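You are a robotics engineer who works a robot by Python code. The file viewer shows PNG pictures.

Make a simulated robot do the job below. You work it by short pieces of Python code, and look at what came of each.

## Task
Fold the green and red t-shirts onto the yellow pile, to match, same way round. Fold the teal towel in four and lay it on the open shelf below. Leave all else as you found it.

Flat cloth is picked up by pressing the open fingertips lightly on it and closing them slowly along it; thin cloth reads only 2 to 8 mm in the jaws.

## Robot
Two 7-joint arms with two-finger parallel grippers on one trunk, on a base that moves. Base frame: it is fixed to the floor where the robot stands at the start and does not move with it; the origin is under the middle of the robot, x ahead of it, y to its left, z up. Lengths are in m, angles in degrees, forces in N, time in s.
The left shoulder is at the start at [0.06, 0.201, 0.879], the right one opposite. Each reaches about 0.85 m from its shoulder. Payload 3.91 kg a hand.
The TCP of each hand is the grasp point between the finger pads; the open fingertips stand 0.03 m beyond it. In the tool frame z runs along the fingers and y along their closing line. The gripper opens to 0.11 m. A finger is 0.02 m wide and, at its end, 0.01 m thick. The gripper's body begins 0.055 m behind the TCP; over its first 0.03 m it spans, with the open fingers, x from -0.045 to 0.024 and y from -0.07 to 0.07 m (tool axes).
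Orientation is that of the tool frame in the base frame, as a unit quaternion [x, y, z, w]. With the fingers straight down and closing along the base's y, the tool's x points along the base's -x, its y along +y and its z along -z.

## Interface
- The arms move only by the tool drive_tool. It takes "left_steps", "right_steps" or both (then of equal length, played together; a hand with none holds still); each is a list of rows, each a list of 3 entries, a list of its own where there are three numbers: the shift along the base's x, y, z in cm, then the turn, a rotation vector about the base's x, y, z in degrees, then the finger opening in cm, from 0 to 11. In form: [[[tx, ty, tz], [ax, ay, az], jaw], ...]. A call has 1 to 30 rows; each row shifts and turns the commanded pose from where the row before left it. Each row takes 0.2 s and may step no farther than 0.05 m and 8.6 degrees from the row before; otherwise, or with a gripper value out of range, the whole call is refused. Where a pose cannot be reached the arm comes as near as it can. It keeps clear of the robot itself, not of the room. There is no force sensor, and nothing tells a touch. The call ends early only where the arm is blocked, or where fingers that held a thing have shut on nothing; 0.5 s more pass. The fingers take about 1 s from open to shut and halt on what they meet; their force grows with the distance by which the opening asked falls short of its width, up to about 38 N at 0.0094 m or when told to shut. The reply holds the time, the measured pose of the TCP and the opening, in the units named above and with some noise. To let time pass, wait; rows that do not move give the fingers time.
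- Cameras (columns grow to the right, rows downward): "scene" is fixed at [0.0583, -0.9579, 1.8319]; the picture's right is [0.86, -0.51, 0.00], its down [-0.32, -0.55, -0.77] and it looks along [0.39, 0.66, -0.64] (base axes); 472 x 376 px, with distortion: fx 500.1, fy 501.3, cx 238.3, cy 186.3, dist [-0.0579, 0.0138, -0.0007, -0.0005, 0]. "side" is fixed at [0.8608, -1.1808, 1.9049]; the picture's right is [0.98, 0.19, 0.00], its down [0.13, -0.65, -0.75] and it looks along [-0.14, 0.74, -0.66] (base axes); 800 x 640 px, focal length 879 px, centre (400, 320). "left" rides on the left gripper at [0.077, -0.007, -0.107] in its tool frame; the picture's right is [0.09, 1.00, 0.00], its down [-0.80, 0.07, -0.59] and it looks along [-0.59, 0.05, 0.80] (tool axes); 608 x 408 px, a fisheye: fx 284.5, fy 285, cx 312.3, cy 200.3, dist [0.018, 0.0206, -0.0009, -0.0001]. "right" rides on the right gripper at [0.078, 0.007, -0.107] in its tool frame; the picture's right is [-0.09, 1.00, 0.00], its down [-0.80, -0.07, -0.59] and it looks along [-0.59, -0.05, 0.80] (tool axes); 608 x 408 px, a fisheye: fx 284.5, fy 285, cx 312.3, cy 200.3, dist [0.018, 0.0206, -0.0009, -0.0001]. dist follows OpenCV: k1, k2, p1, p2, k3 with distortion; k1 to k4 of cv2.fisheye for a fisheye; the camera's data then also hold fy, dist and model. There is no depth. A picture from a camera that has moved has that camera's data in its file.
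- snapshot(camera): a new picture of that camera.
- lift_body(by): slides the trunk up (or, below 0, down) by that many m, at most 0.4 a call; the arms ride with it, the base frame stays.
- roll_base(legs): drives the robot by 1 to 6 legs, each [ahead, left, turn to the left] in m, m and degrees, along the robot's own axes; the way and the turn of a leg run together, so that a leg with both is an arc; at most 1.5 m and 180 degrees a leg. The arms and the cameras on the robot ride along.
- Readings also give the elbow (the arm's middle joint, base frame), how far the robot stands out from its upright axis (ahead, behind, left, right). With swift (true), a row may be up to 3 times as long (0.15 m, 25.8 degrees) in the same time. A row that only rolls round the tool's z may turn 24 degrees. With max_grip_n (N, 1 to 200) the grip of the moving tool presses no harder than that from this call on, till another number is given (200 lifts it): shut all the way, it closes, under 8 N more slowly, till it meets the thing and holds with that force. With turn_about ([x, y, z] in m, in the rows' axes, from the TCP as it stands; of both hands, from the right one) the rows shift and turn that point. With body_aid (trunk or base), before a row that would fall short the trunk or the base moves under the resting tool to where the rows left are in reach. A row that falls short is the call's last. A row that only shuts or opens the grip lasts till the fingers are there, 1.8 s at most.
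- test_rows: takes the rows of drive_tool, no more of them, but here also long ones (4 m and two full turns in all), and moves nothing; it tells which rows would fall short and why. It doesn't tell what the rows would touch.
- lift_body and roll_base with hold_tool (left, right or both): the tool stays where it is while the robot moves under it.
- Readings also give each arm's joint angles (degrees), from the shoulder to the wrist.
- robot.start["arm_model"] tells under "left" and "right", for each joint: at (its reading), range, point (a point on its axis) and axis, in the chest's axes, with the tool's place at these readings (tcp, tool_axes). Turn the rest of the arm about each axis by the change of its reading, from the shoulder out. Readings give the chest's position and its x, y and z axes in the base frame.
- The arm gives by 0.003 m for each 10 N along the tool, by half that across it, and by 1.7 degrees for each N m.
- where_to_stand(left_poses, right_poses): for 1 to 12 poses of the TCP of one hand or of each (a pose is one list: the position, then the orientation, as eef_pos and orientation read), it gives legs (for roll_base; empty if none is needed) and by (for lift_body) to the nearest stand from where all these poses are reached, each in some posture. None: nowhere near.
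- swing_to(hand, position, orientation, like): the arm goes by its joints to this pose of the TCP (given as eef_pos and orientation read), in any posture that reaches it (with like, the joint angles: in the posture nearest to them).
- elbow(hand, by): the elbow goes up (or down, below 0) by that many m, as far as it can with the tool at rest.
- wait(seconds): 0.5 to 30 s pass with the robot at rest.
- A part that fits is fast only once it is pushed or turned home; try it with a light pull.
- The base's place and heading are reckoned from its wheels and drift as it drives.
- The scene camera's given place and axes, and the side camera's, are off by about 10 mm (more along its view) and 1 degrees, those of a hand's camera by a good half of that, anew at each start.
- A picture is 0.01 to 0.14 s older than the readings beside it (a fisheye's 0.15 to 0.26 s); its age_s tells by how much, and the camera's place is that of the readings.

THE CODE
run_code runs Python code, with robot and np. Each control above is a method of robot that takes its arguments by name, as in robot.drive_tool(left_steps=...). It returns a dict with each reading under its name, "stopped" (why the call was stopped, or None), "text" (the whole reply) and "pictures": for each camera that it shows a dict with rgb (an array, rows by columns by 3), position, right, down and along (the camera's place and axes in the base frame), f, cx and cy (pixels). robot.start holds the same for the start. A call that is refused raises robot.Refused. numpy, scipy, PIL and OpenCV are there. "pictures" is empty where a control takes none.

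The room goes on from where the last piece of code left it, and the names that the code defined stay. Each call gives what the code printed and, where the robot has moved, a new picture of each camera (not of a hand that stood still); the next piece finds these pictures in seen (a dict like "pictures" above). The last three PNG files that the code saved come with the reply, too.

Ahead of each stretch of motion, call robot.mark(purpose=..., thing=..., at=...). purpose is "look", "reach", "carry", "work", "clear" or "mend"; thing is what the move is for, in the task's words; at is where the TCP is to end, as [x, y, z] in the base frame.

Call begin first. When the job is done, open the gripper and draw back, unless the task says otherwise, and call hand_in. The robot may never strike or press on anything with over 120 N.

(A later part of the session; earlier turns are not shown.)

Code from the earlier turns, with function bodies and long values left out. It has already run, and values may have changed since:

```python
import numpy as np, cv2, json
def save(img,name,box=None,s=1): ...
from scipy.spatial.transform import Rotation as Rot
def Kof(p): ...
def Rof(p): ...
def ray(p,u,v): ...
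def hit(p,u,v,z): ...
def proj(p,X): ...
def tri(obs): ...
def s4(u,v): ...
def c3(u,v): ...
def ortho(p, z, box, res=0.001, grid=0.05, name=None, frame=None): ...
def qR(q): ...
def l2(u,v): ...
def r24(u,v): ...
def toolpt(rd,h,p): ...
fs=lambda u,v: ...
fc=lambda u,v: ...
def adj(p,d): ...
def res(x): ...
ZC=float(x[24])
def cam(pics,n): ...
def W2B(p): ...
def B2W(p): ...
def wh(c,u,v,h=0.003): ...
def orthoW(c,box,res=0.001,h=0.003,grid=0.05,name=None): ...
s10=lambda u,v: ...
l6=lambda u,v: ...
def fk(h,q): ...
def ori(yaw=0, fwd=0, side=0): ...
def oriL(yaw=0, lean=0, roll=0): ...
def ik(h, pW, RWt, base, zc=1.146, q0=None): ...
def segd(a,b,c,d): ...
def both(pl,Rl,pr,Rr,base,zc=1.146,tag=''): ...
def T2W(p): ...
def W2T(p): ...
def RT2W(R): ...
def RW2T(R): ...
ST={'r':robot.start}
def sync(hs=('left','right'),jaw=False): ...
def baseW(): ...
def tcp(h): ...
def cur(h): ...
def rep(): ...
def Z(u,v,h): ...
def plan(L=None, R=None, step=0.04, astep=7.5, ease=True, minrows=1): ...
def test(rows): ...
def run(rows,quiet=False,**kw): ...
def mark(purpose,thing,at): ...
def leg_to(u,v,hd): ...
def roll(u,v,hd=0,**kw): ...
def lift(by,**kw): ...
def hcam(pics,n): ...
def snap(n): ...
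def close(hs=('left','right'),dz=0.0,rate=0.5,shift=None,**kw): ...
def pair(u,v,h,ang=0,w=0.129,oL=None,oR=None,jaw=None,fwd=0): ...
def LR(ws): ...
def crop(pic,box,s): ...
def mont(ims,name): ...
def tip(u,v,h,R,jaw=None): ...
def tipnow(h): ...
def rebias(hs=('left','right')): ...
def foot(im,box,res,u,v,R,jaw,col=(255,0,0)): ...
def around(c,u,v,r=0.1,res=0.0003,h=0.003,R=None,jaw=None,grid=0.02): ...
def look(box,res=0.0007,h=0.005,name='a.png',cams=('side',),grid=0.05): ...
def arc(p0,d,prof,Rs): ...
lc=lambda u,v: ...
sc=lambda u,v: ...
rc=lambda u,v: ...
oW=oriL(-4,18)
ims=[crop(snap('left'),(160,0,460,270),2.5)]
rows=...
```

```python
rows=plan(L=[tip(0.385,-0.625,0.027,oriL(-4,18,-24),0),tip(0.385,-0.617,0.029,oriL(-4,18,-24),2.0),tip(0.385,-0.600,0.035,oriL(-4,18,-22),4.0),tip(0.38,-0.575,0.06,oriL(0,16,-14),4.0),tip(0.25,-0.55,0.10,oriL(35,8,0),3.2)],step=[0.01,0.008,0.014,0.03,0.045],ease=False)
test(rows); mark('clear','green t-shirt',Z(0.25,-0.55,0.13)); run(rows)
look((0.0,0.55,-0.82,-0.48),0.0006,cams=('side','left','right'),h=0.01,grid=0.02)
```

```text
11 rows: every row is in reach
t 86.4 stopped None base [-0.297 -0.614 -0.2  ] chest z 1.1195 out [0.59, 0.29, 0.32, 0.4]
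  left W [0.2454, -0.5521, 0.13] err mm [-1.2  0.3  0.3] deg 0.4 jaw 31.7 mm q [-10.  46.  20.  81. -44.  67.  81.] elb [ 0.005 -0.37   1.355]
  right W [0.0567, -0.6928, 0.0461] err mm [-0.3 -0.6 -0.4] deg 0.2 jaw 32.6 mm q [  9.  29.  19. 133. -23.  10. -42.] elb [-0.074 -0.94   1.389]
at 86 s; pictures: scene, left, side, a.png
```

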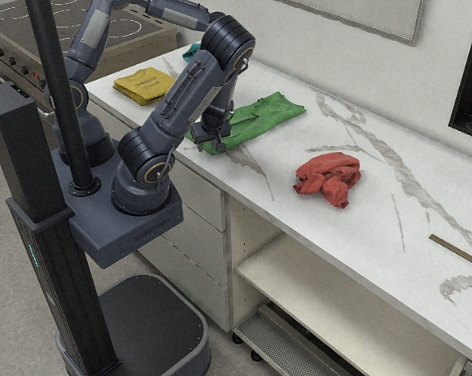

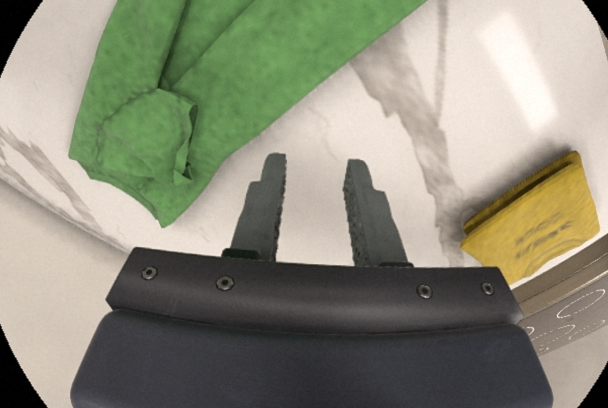

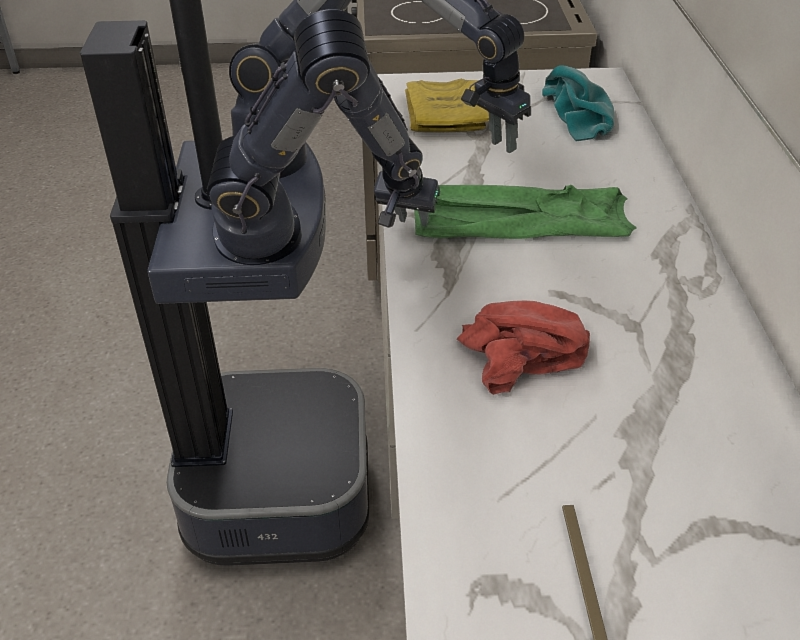

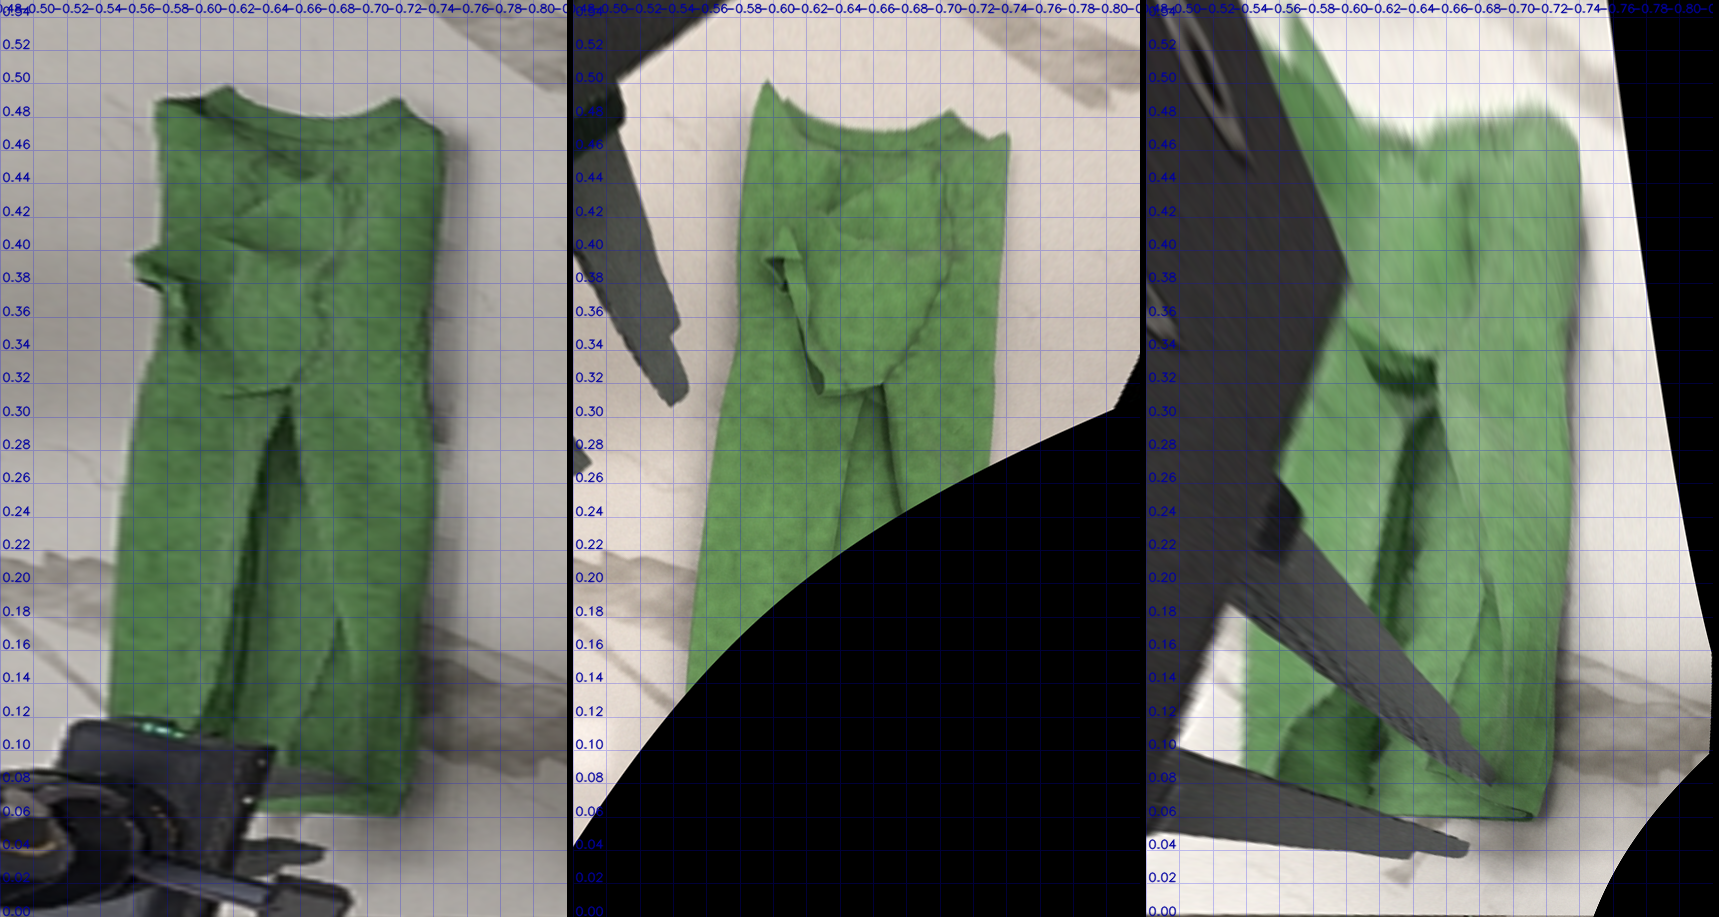

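```python
R1=snap('right');S1=snap('side');C1=snap('scene')
mont([crop(R1,(20,80,400,280),3.6)],'a.png')
mont([crop(S1,(400,170,560,260),6),crop(C1,(185,105,255,165),8)],'b.png')
```

```text
at 86 s; pictures: a.png, b.png
```

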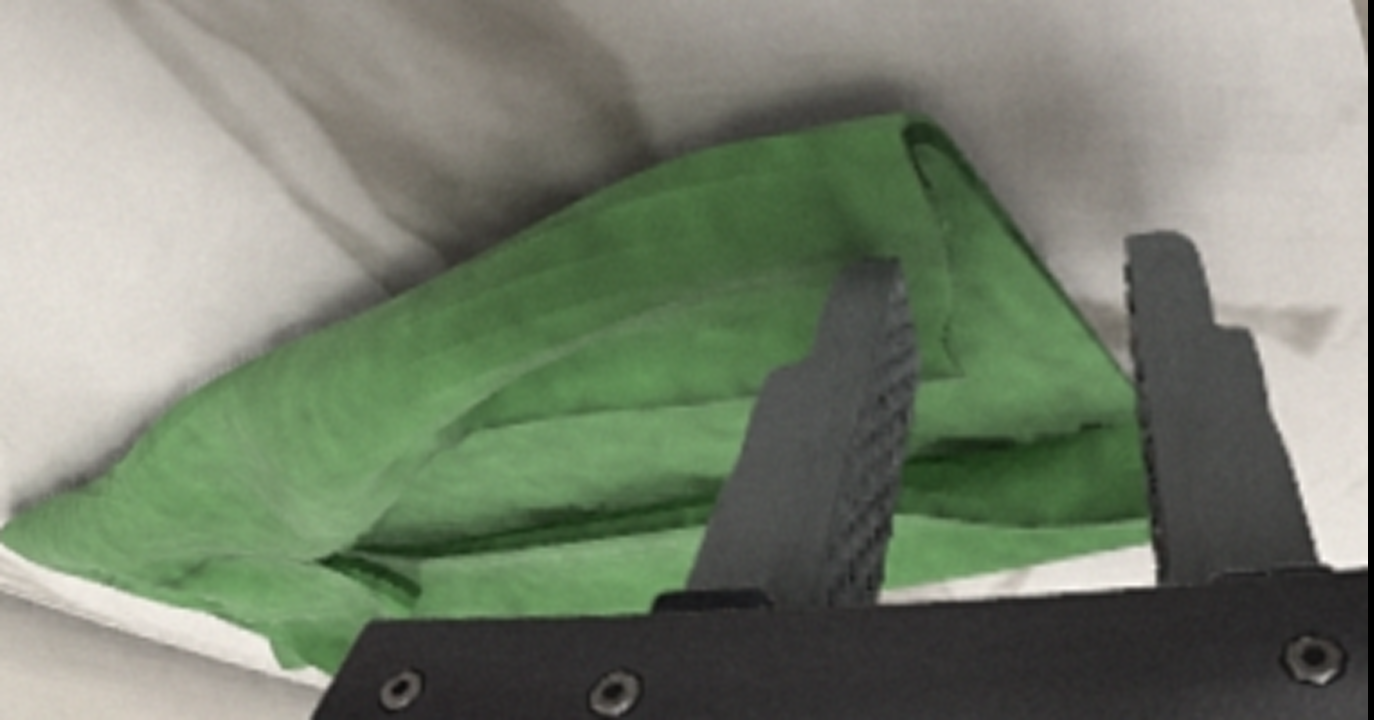

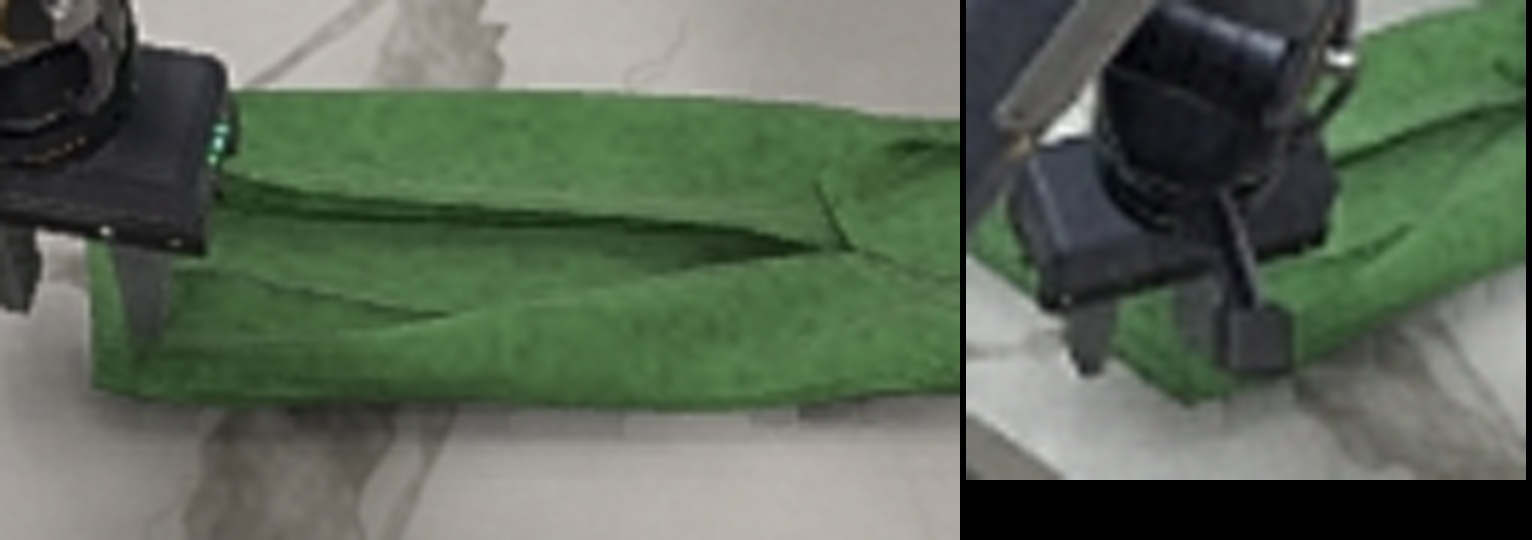

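```python
pRh=np.array([0.089,-0.696]); pLh=np.array([0.1005,-0.568])
oRh=oriL(85,28); oLh=oriL(85,0)
rows=plan(L=[tip(0.16,-0.555,0.07,oriL(65,3),3.6),tip(*pLh,0.04,oLh,3.6),tip(*pLh,0.022,oLh,3.6)],R=[tip(0.068,-0.686,0.042,oriL(75,28),3.6),tip(*pRh,0.042,oRh,3.6),tip(*pRh,0.028,oRh,3.6)],step=[0.035,0.03,0.018])
test(rows); mark('reach','green t-shirt',Z(*pLh,0.035)); run(rows)
L1=snap('left');R1=snap('right')
mont([around(L1,*pLh,R=oLh,jaw=3.6,h=0.007),around(R1,*pRh,R=oRh,jaw=3.6,h=0.007)],'a.png')
```

```text
9 rows: every row is in reach
t 88.6 stopped None base [-0.297 -0.614 -0.2  ] chest z 1.1192 out [0.45, 0.29, 0.3, 0.44]
  left W [0.0989, -0.5672, 0.0524] err mm [-1.6  0.8  0.4] deg 0.3 jaw 34.7 mm q [-18.  40.  10. 111. -36.  45. 140.] elb [-0.03  -0.384  1.387]
  right W [0.0872, -0.7108, 0.0536] err mm [-0.6 -0.8 -0.9] deg 0.0 jaw 35.5 mm q [ 24.  34.  33. 122. -23.  27. -62.] elb [-0.066 -0.984  1.357]
at 89 s; pictures: scene, right, left, side, a.png
```

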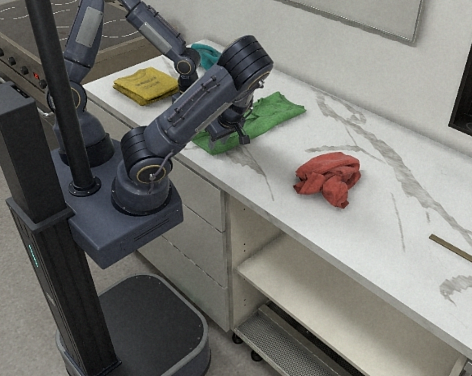

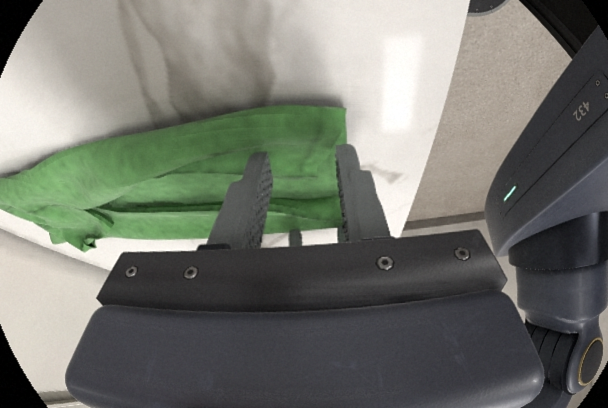

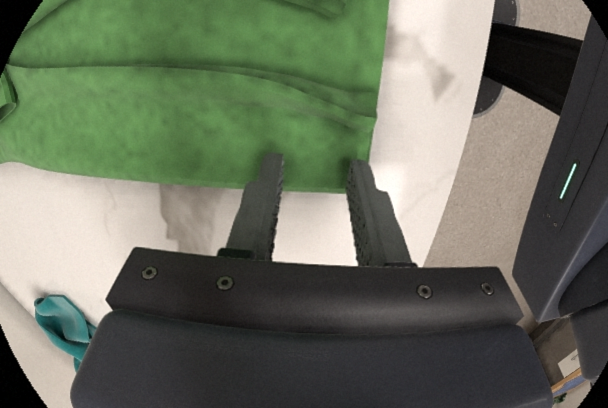

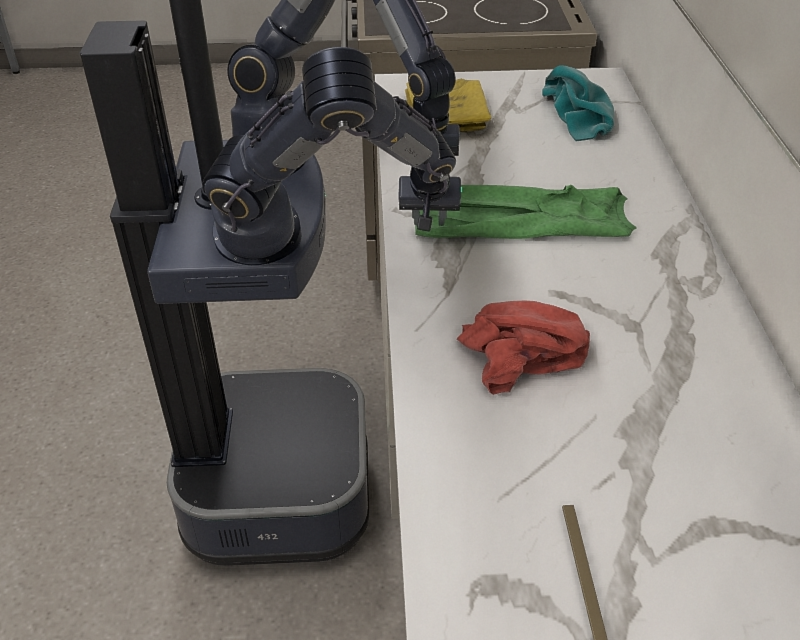

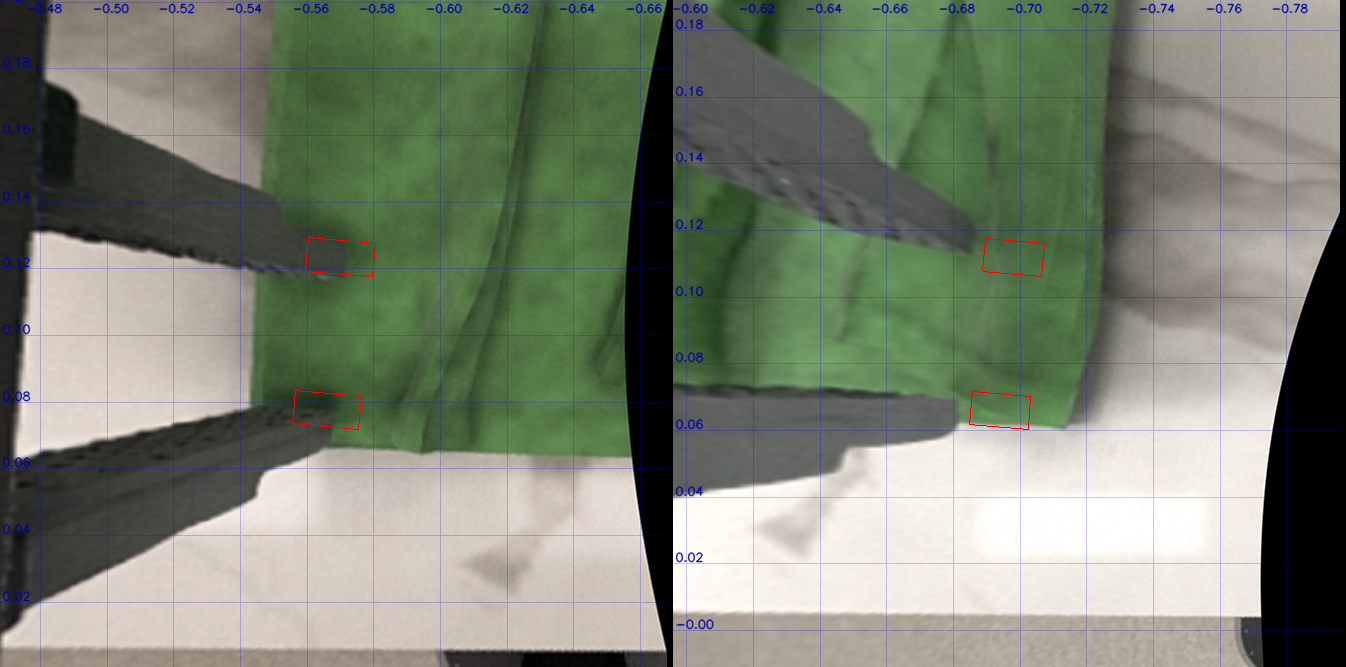

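```python
pRh=np.array([0.092,-0.695]); pLh=np.array([0.097,-0.567])
rows=plan(L=[tip(*pLh,0.010,oLh),tip(*pLh,0.0025,oLh)],R=[tip(*pRh,0.015,oRh),tip(*pRh,0.0068,oRh)],step=[0.013,0.005])
run(rows)
close(shift={'left':[0.004,0,0],'right':[0.004,0,0]},rate=0.45)
print(tipnow('left'),tipnow('right'))
```

```text
t 89.6 stopped None base [-0.297 -0.614 -0.2  ] chest z 1.1196 out [0.45, 0.29, 0.29, 0.44]
  left W [0.0958, -0.5672, 0.0359] err mm [-1.2 -0.2  3.4] deg 0.2 jaw 34.7 mm q [-18.  42.   9. 112. -37.  42. 142.] elb [-0.021 -0.392  1.381]
  right W [0.0904, -0.7093, 0.0361] err mm [-0.4 -0.3  2.8] deg 0.2 jaw 35.5 mm q [ 23.  37.  31. 122. -25.  24. -61.] elb [-0.051 -0.983  1.347]
t 102.0 stopped None base [-0.297 -0.614 -0.2  ] chest z 1.1193 out [0.45, 0.29, 0.29, 0.45]
  left W [0.0989, -0.5677, 0.036] err mm [-2.1 -0.7  3.5] deg 0.3 jaw 6.2 mm q [-18.  42.   9. 111. -37.  43. 141.] elb [-0.02  -0.392  1.38 ]
  right W [0.0939, -0.7097, 0.0359] err mm [-0.9 -0.6  2.6] deg 0.5 jaw 6.1 mm q [ 24.  37.  31. 121. -24.  26. -62.] elb [-0.048 -0.985  1.343]
[ 0.099 -0.568  0.006] [ 0.095 -0.695  0.009]
at 102 s; pictures: scene, right, left, side
```

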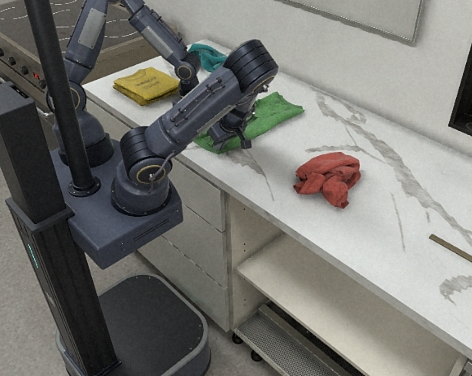

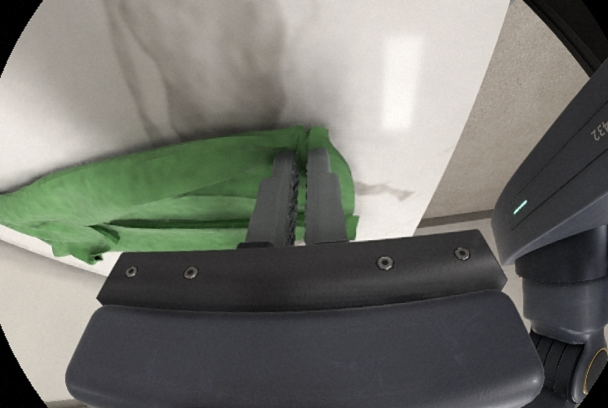

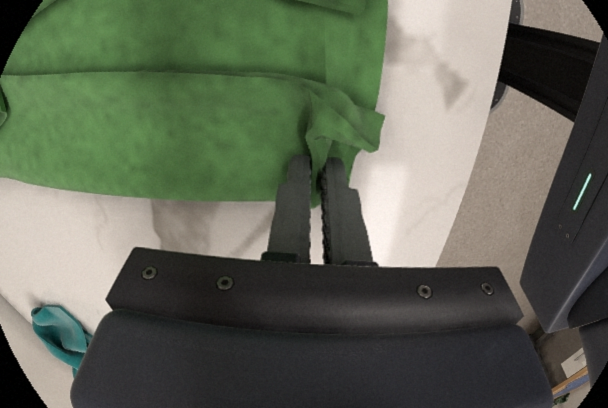

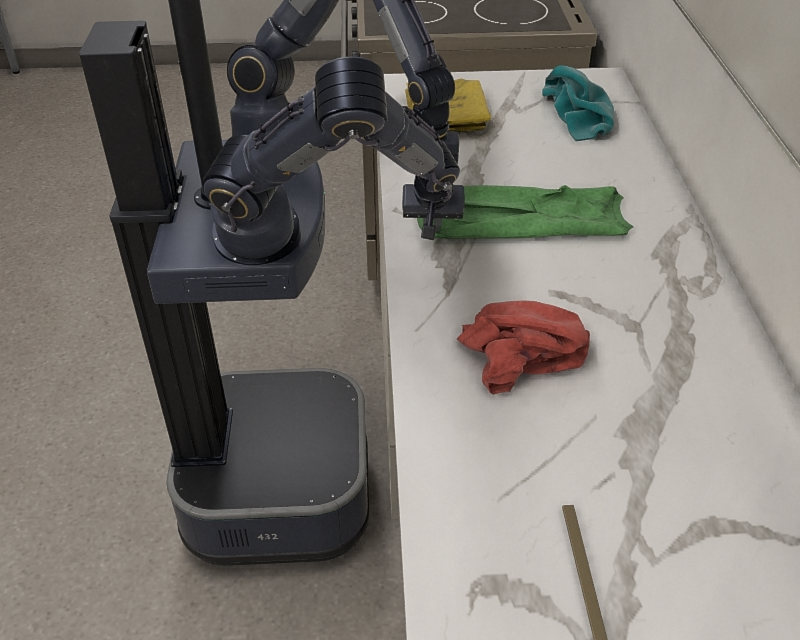

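```python
def grab_frame():
    g={}
    for h in('left','right'):
        p,R,j=cur(h); g[h]=(p+0.03*R[:,2],R)
    G=(g['left'][0]+g['right'][0])/2
    return {h:(g[h][0]-G,g[h][1]) for h in g},G-[0,0,ZC]
def rigid(GF,u,v,h,dang,jaw=None,pitch=0,axis=None):
    Rz=Rot.from_euler('z',dang,degrees=True).as_matrix(); out=[]
    for hd in('left','right'):
        d,R=GF[hd]; R2=Rz@R
        if pitch: R2=Rot.from_rotvec(np.radians(pitch)*np.array(axis,float)).as_matrix()@R2
        p=np.array([u,v,h])+Rz@d; out.append(tip(*p,R2,jaw))
    return out
GF,G=grab_frame(); print(G)
ws=[rigid(GF,0.097,-0.615,0.013,-3),rigid(GF,0.10,-0.51,0.014,-28),rigid(GF,0.115,-0.44,0.014,-53),rigid(GF,0.13,-0.405,0.018,-69)]
rows=plan(**LR(ws),step=0.025,astep=5)
t=test(rows); mark('carry','green t-shirt',ws[-1][0][0])
if 'every row' in t:
    run(rows); look((-0.03,0.5,-0.95,-0.25),0.0008,cams=('side','scene'),h=0.008)
```

```text
[ 0.098 -0.631  0.005]
15 rows: every row is in reach
t 106.2 stopped None base [-0.297 -0.614 -0.2  ] chest z 1.1192 out [0.54, 0.29, 0.43, 0.29]
  left W [0.1896, -0.3841, 0.0461] err mm [-1.1  0.3  0.2] deg 0.4 jaw 4.5 mm q [ 19.  39.  24.  98. -45.  54.  47.] elb [-0.032 -0.258  1.342]
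  right W [0.0557, -0.43, 0.0463] err mm [-0.1 -0.6 -0.4] deg 0.3 jaw 2.9 mm q [-91.  67. -41. 102.  24.  20.  27.] elb [-0.239 -0.567  1.35 ]
at 106 s; pictures: scene, right, left, side, a.png
```

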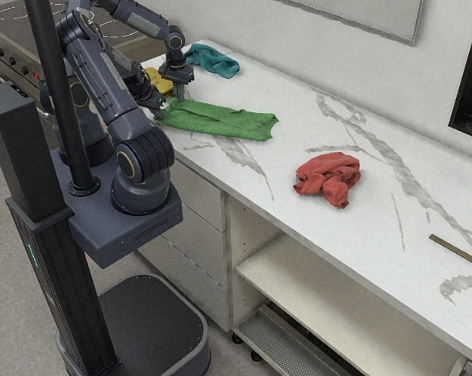

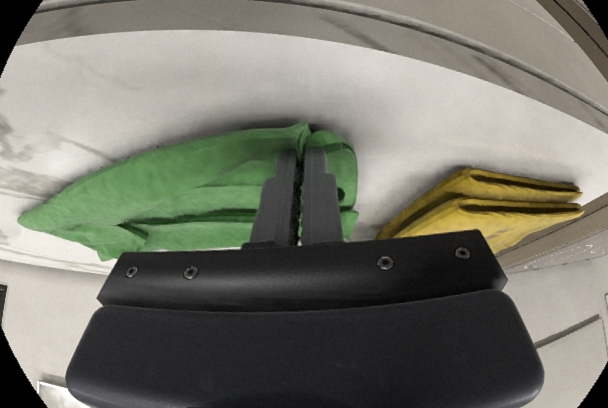

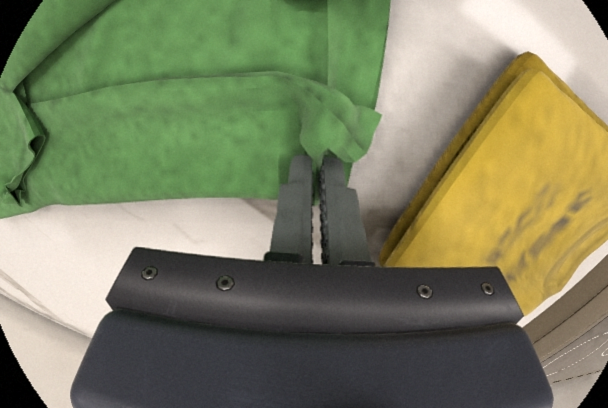

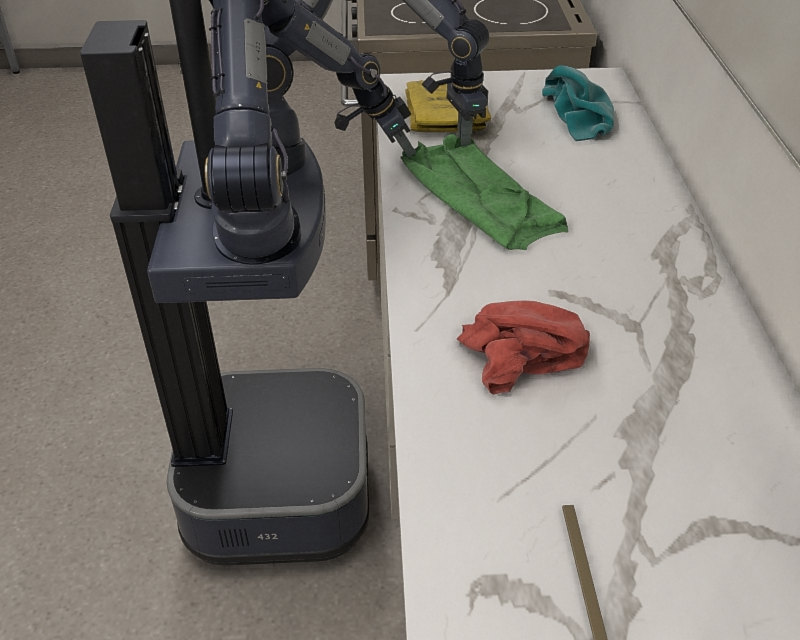

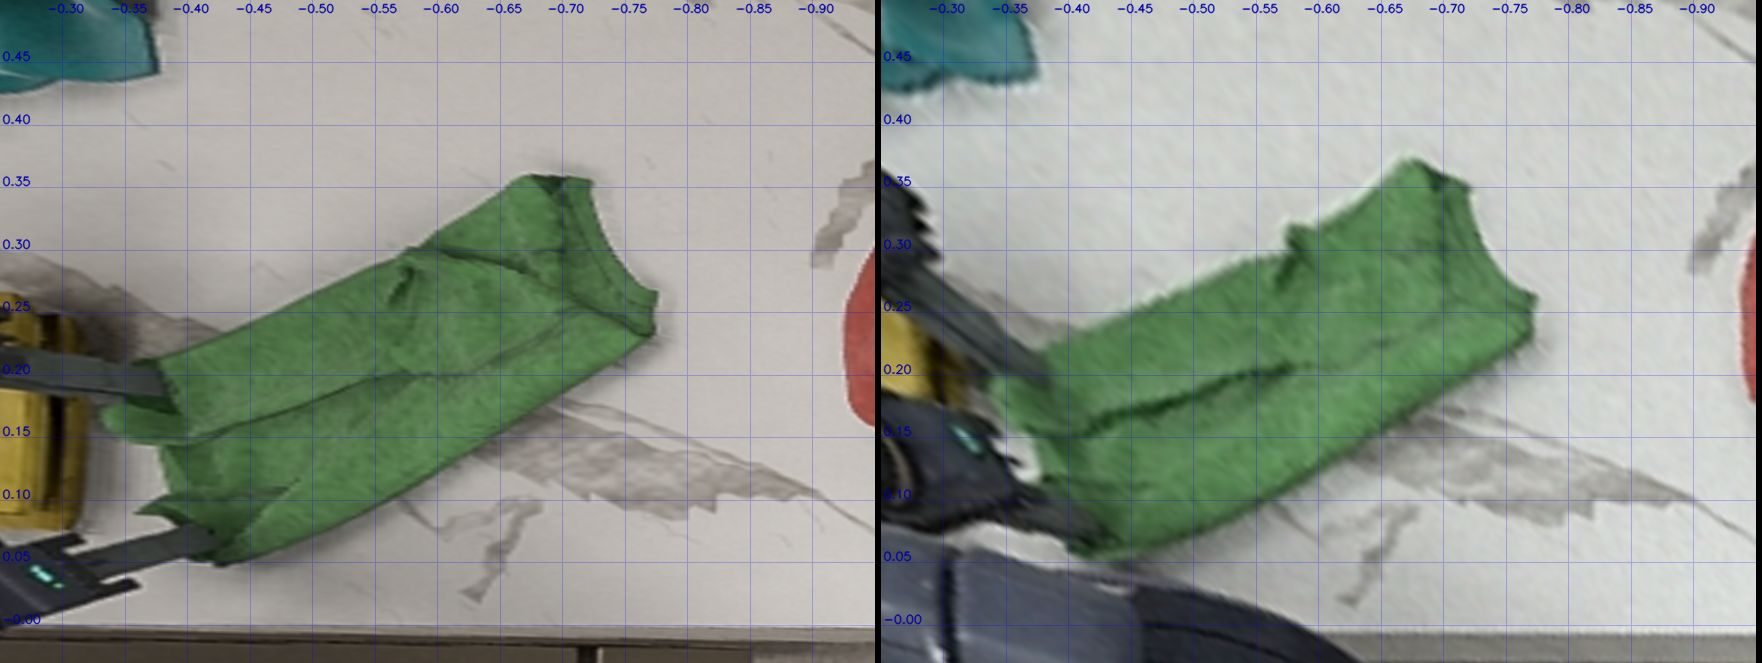

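```python
ws=[rigid(GF,0.148,-0.398,0.018,-84),rigid(GF,0.162,-0.392,0.025,-92),rigid(GF,0.164,-0.385,0.07,-88),rigid(GF,0.164,-0.372,0.11,-86)]
rows=plan(**LR(ws),step=0.025,astep=5)
t=test(rows); mark('carry','green t-shirt',ws[-1][0][0])
if 'every row' in t:
    run(rows); look((-0.03,0.5,-0.95,-0.25),0.0008,cams=('side','scene'),h=0.008)
```

```text
10 rows: every row is in reach
t 108.6 stopped None base [-0.297 -0.614 -0.2  ] chest z 1.1185 out [0.57, 0.29, 0.44, 0.29]
  left W [0.2269, -0.3698, 0.1383] err mm [-1.2  0.3  0.4] deg 0.3 jaw 4.5 mm q [ 20.  36.  31.  85. -40.  71.  22.] elb [-0.048 -0.255  1.352]
  right W [0.0859, -0.3745, 0.1388] err mm [ 0.  -0.8  0.1] deg 0.1 jaw 2.9 mm q [-93.  71. -53.  78.  20.  50.  48.] elb [-0.249 -0.551  1.33 ]
at 109 s; pictures: scene, right, left, side, a.png
```

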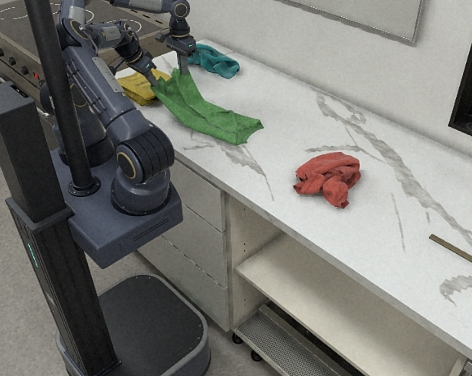

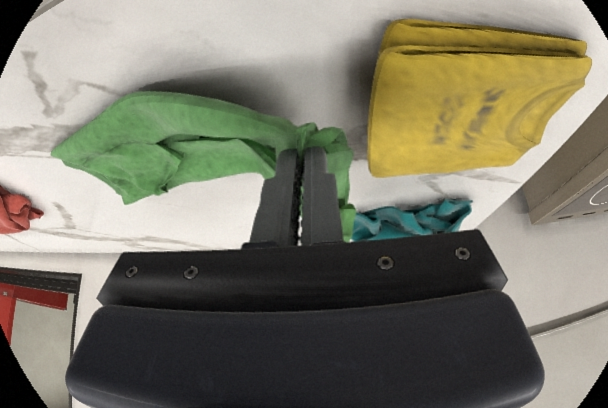

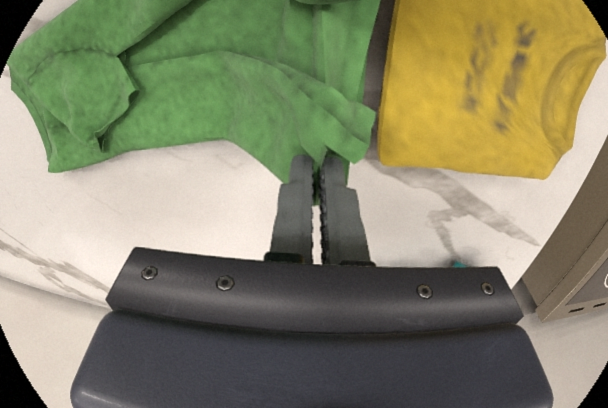

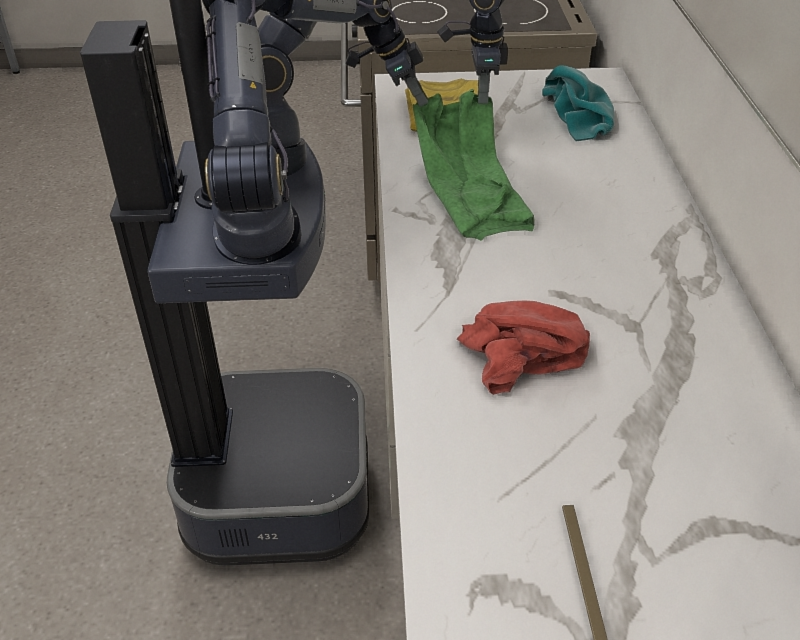

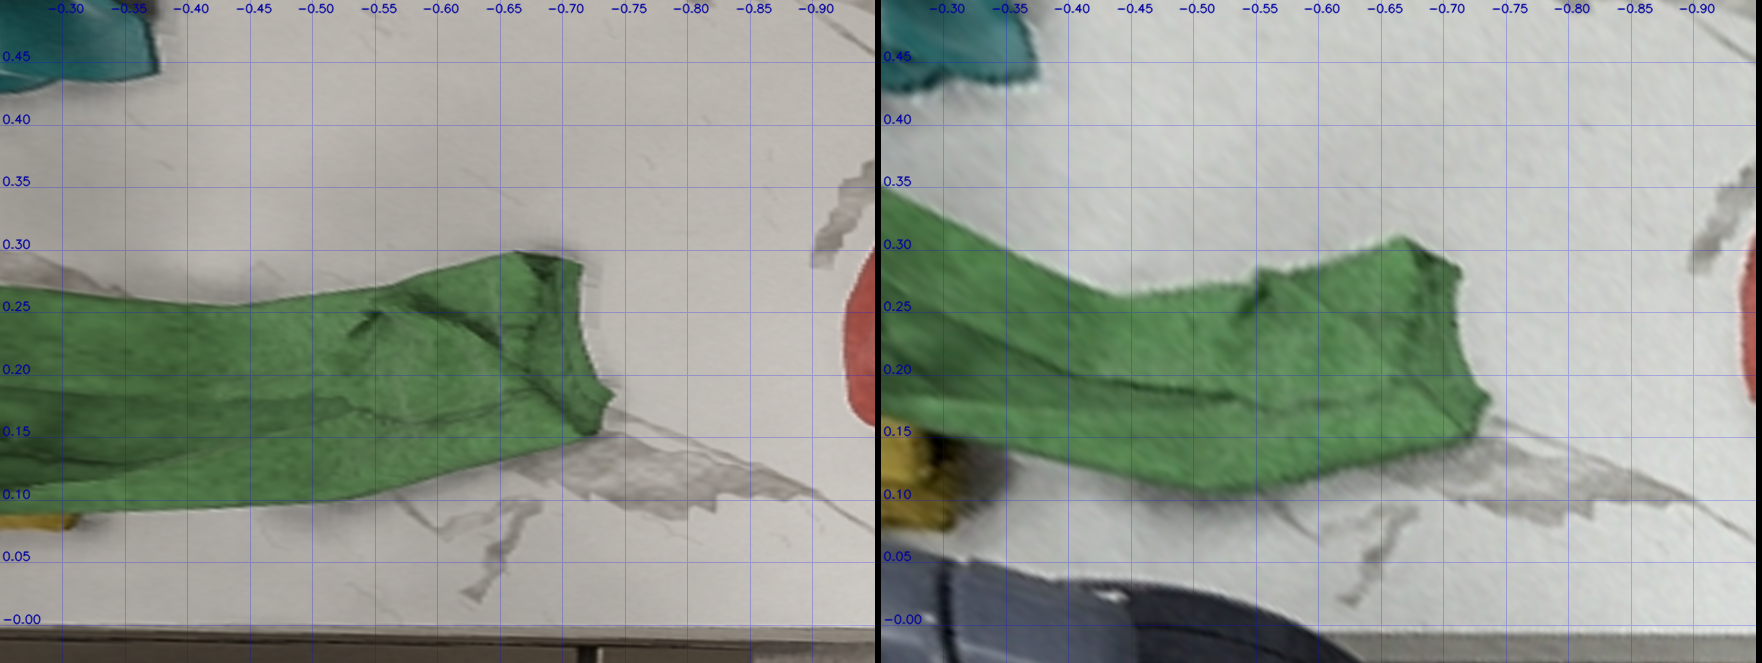

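```python
b=baseW()
mark('carry','green t-shirt',Z(0.228,-0.19,0.138))
roll(b[0],b[1]+0.18,0)
look((-0.03,0.45,-0.7,0.0),0.0008,cams=('side','scene'),h=0.02)
```

```text
t 111.5 stopped None base [-0.295 -0.432 -0.   ] chest z 1.1184 out [0.57, 0.29, 0.44, 0.29]
  left W [0.2268, -0.1861, 0.1379] err mm [0. 0. 0.] deg 0.0 jaw 4.5 mm q [ 20.  36.  31.  85. -40.  72.  22.] elb [-0.048 -0.074  1.352]
  right W [0.0858, -0.1906, 0.1378] err mm [0. 0. 0.] deg 0.0 jaw 2.9 mm q [-91.  70. -49.  78.  14.  50.  52.] elb [-0.24  -0.375  1.338]
at 112 s; pictures: scene, right, left, side, a.png
```

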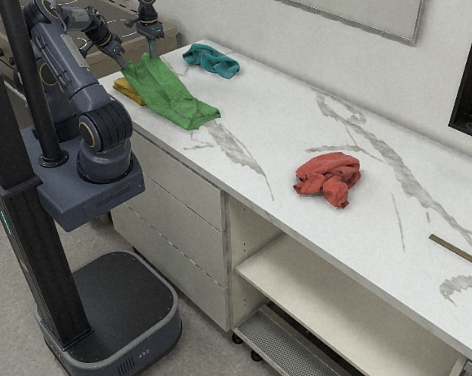

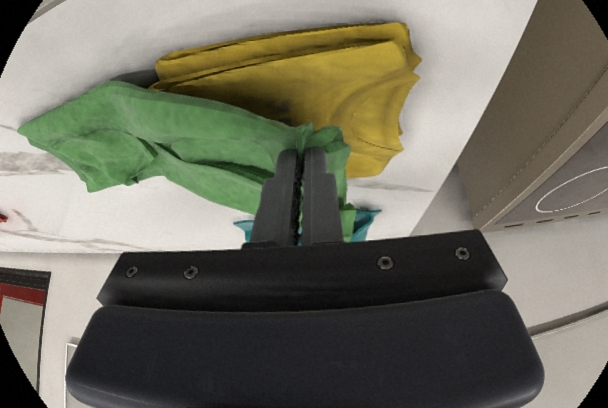

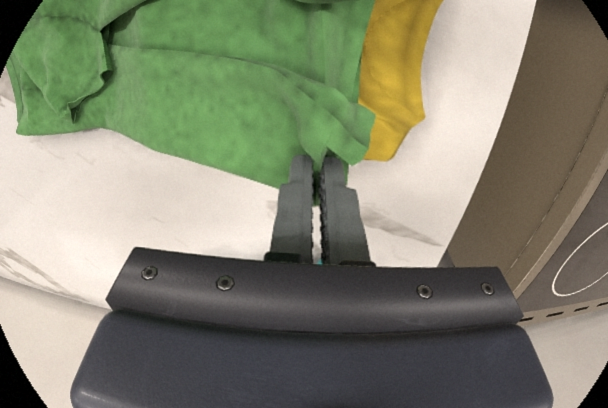

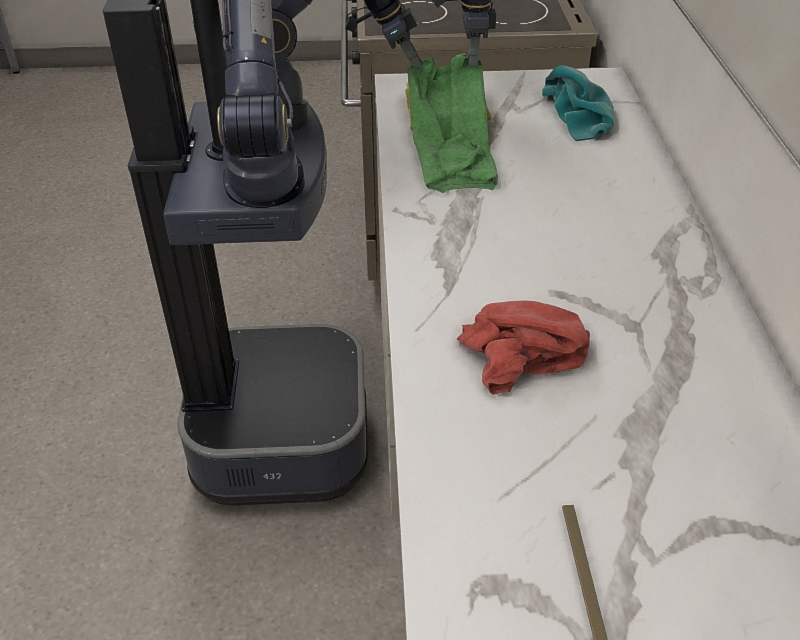

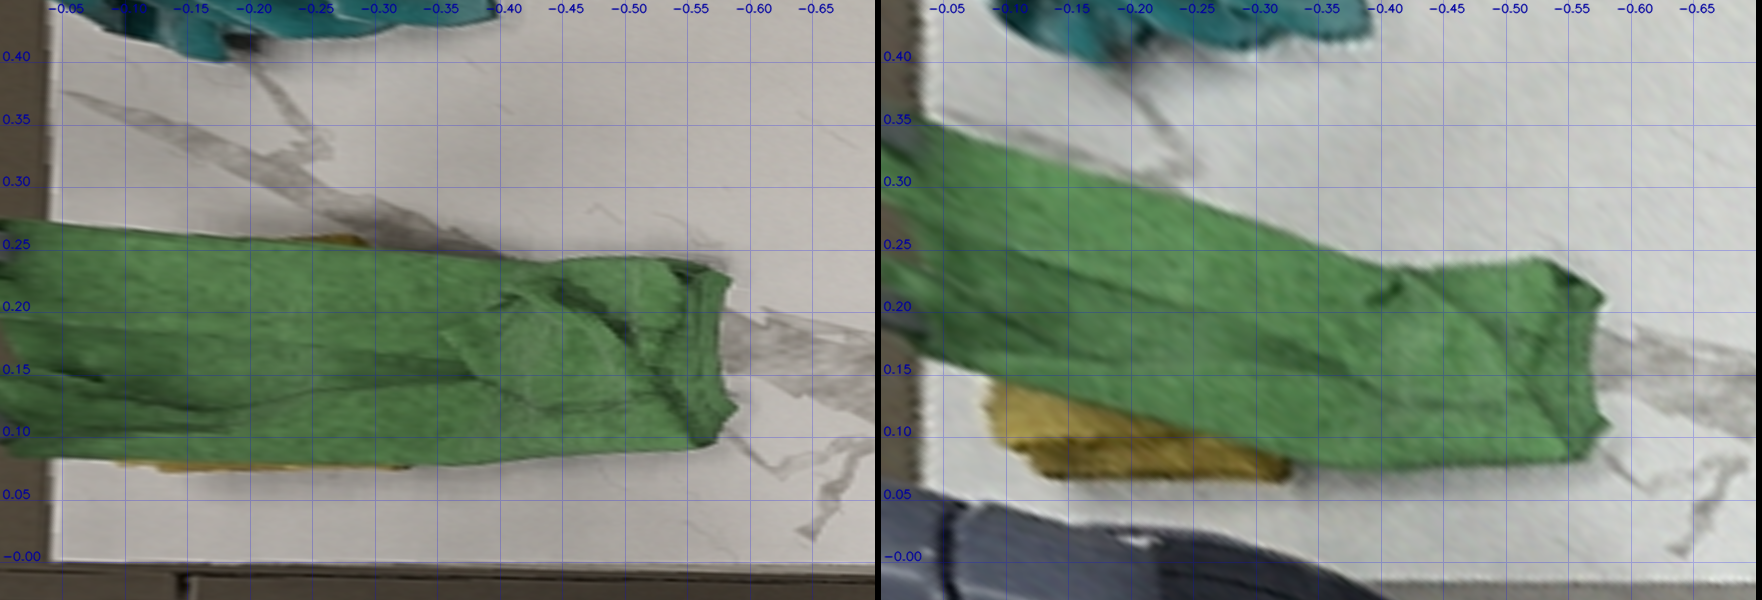

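```python
R1=snap('right');L1=snap('left')
print('yellow necks',wh(R1,421,73,0.033),wh(R1,403,149,0.033),wh(L1,425,117,0.033),'corner',wh(R1,404,42,0.033))
GF,G=grab_frame(); print(G,GF['left'][0])
ws=[rigid(GF,0.166,-0.170,0.08,0),rigid(GF,0.168,-0.158,0.052,0)]
rows=plan(**LR(ws),step=[0.022,0.014])
t=test(rows); mark('carry','green t-shirt',ws[-1][0][0])
if 'every row' in t:
    run(rows); look((-0.03,0.35,-0.65,0.0),0.0008,cams=('side','scene'),h=0.04)
```

```text
yellow necks [ 0.108 -0.102  0.942] [ 0.209 -0.1    0.942] [ 0.212 -0.1    0.942] corner [ 0.08  -0.119  0.942]
[ 0.163 -0.189  0.11 ] [ 0.063  0.002 -0.002]
5 rows: every row is in reach
t 113.5 stopped None base [-0.295 -0.432 -0.   ] chest z 1.1185 out [0.58, 0.29, 0.45, 0.29]
  left W [0.2315, -0.1565, 0.0808] err mm [-0.  -1.   0.5] deg 0.1 jaw 4.5 mm q [ 24.  40.  28.  86. -43.  64.  19.] elb [-0.033 -0.061  1.331]
  right W [0.0904, -0.1612, 0.0809] err mm [-0.2 -1.2  0.7] deg 0.2 jaw 2.9 mm q [-88.  78. -46.  72.  16.  47.  56.] elb [-0.225 -0.347  1.298]
at 115 s; pictures: scene, right, left, side, a.png
```

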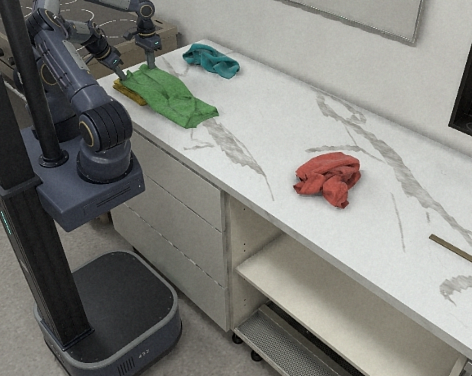

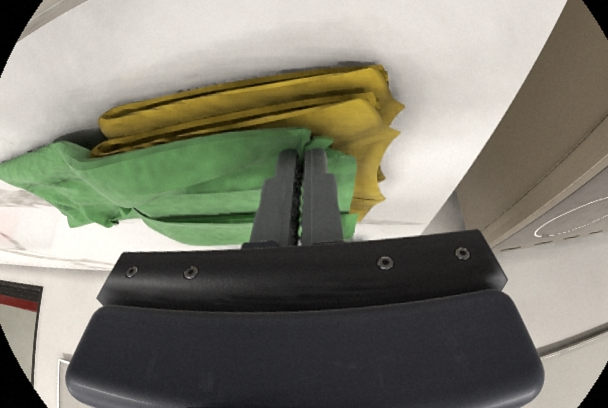

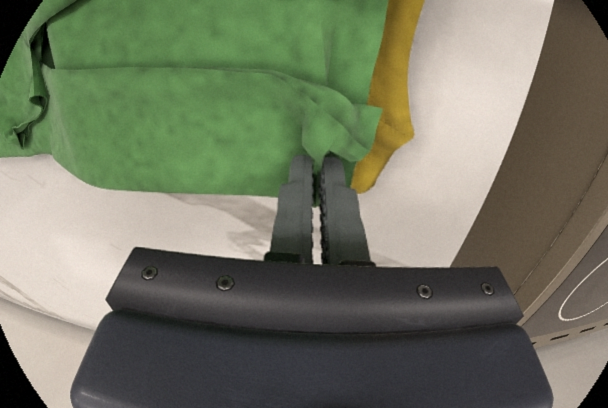

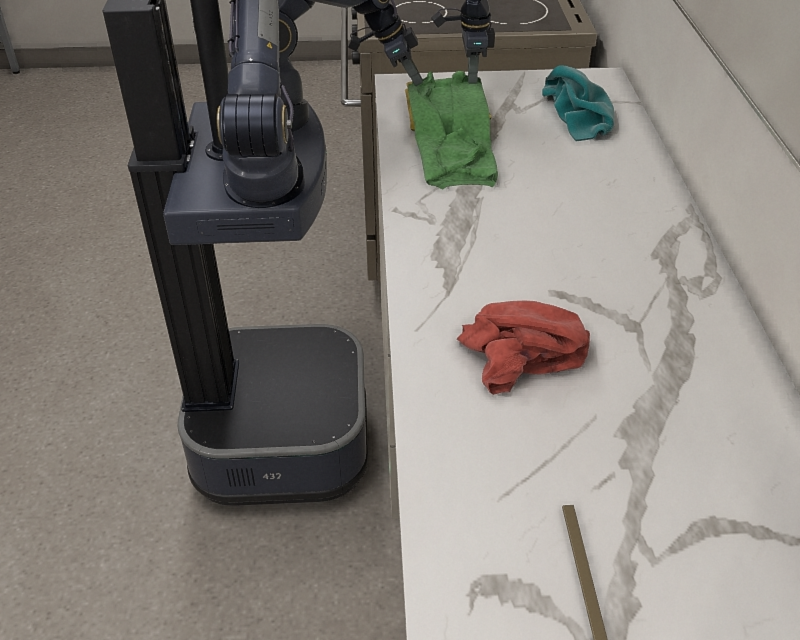

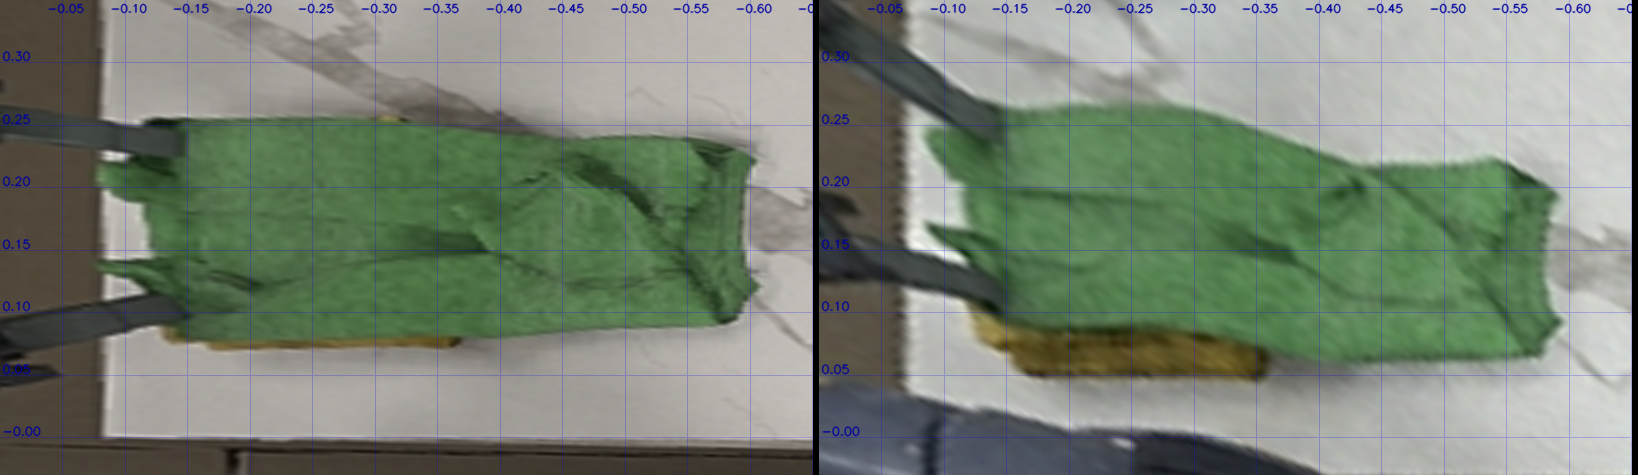

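```python
ws=[rigid(GF,0.168,-0.155,0.044,0,0),rigid(GF,0.168,-0.149,0.0435,0,1.6),rigid(GF,0.168,-0.141,0.045,0,3.6),rigid(GF,0.168,-0.140,0.075,0,3.8),rigid(GF,0.170,-0.22,0.11,0,3.8),rigid(GF,0.172,-0.42,0.085,0,3.8),rigid(GF,0.172,-0.50,0.055,0,3.8)]
rows=plan(**LR(ws),step=[0.009,0.005,0.006,0.025,0.045,0.045,0.035],ease=False)
t=test(rows); mark('reach','green t-shirt',ws[-1][0][0])
if 'every row' in t:
    run(rows); look((0.02,0.32,-0.62,-0.05),0.0008,cams=('side','scene'),h=0.035)
    L1=snap('left');R1=snap('right')
    mont([orthoW(L1,(0.06,0.28,-0.6,-0.38),0.0003,0.01,0.02),orthoW(R1,(0.06,0.28,-0.6,-0.38),0.0003,0.01,0.02)],'b.png')
```

```text
16 rows: every row is in reach
t 123.2 stopped None base [-0.295 -0.432 -0.   ] chest z 1.1174 out [0.58, 0.29, 0.29, 0.29]
  left W [0.2359, -0.4984, 0.0834] err mm [ 0.4 -0.8  0.1] deg 0.0 jaw 36.8 mm q [-16.  64.  29.  66. -44.  73.  53.] elb [ 0.055 -0.258  1.288]
  right W [0.0947, -0.5026, 0.0833] err mm [ 0.2 -0.5  0.1] deg 0.0 jaw 37.0 mm q [-75.  40. -52. 131.  -5.   7.  36.] elb [-0.178 -0.521  1.432]
at 123 s; pictures: scene, right, left, side, a.png, b.png
```

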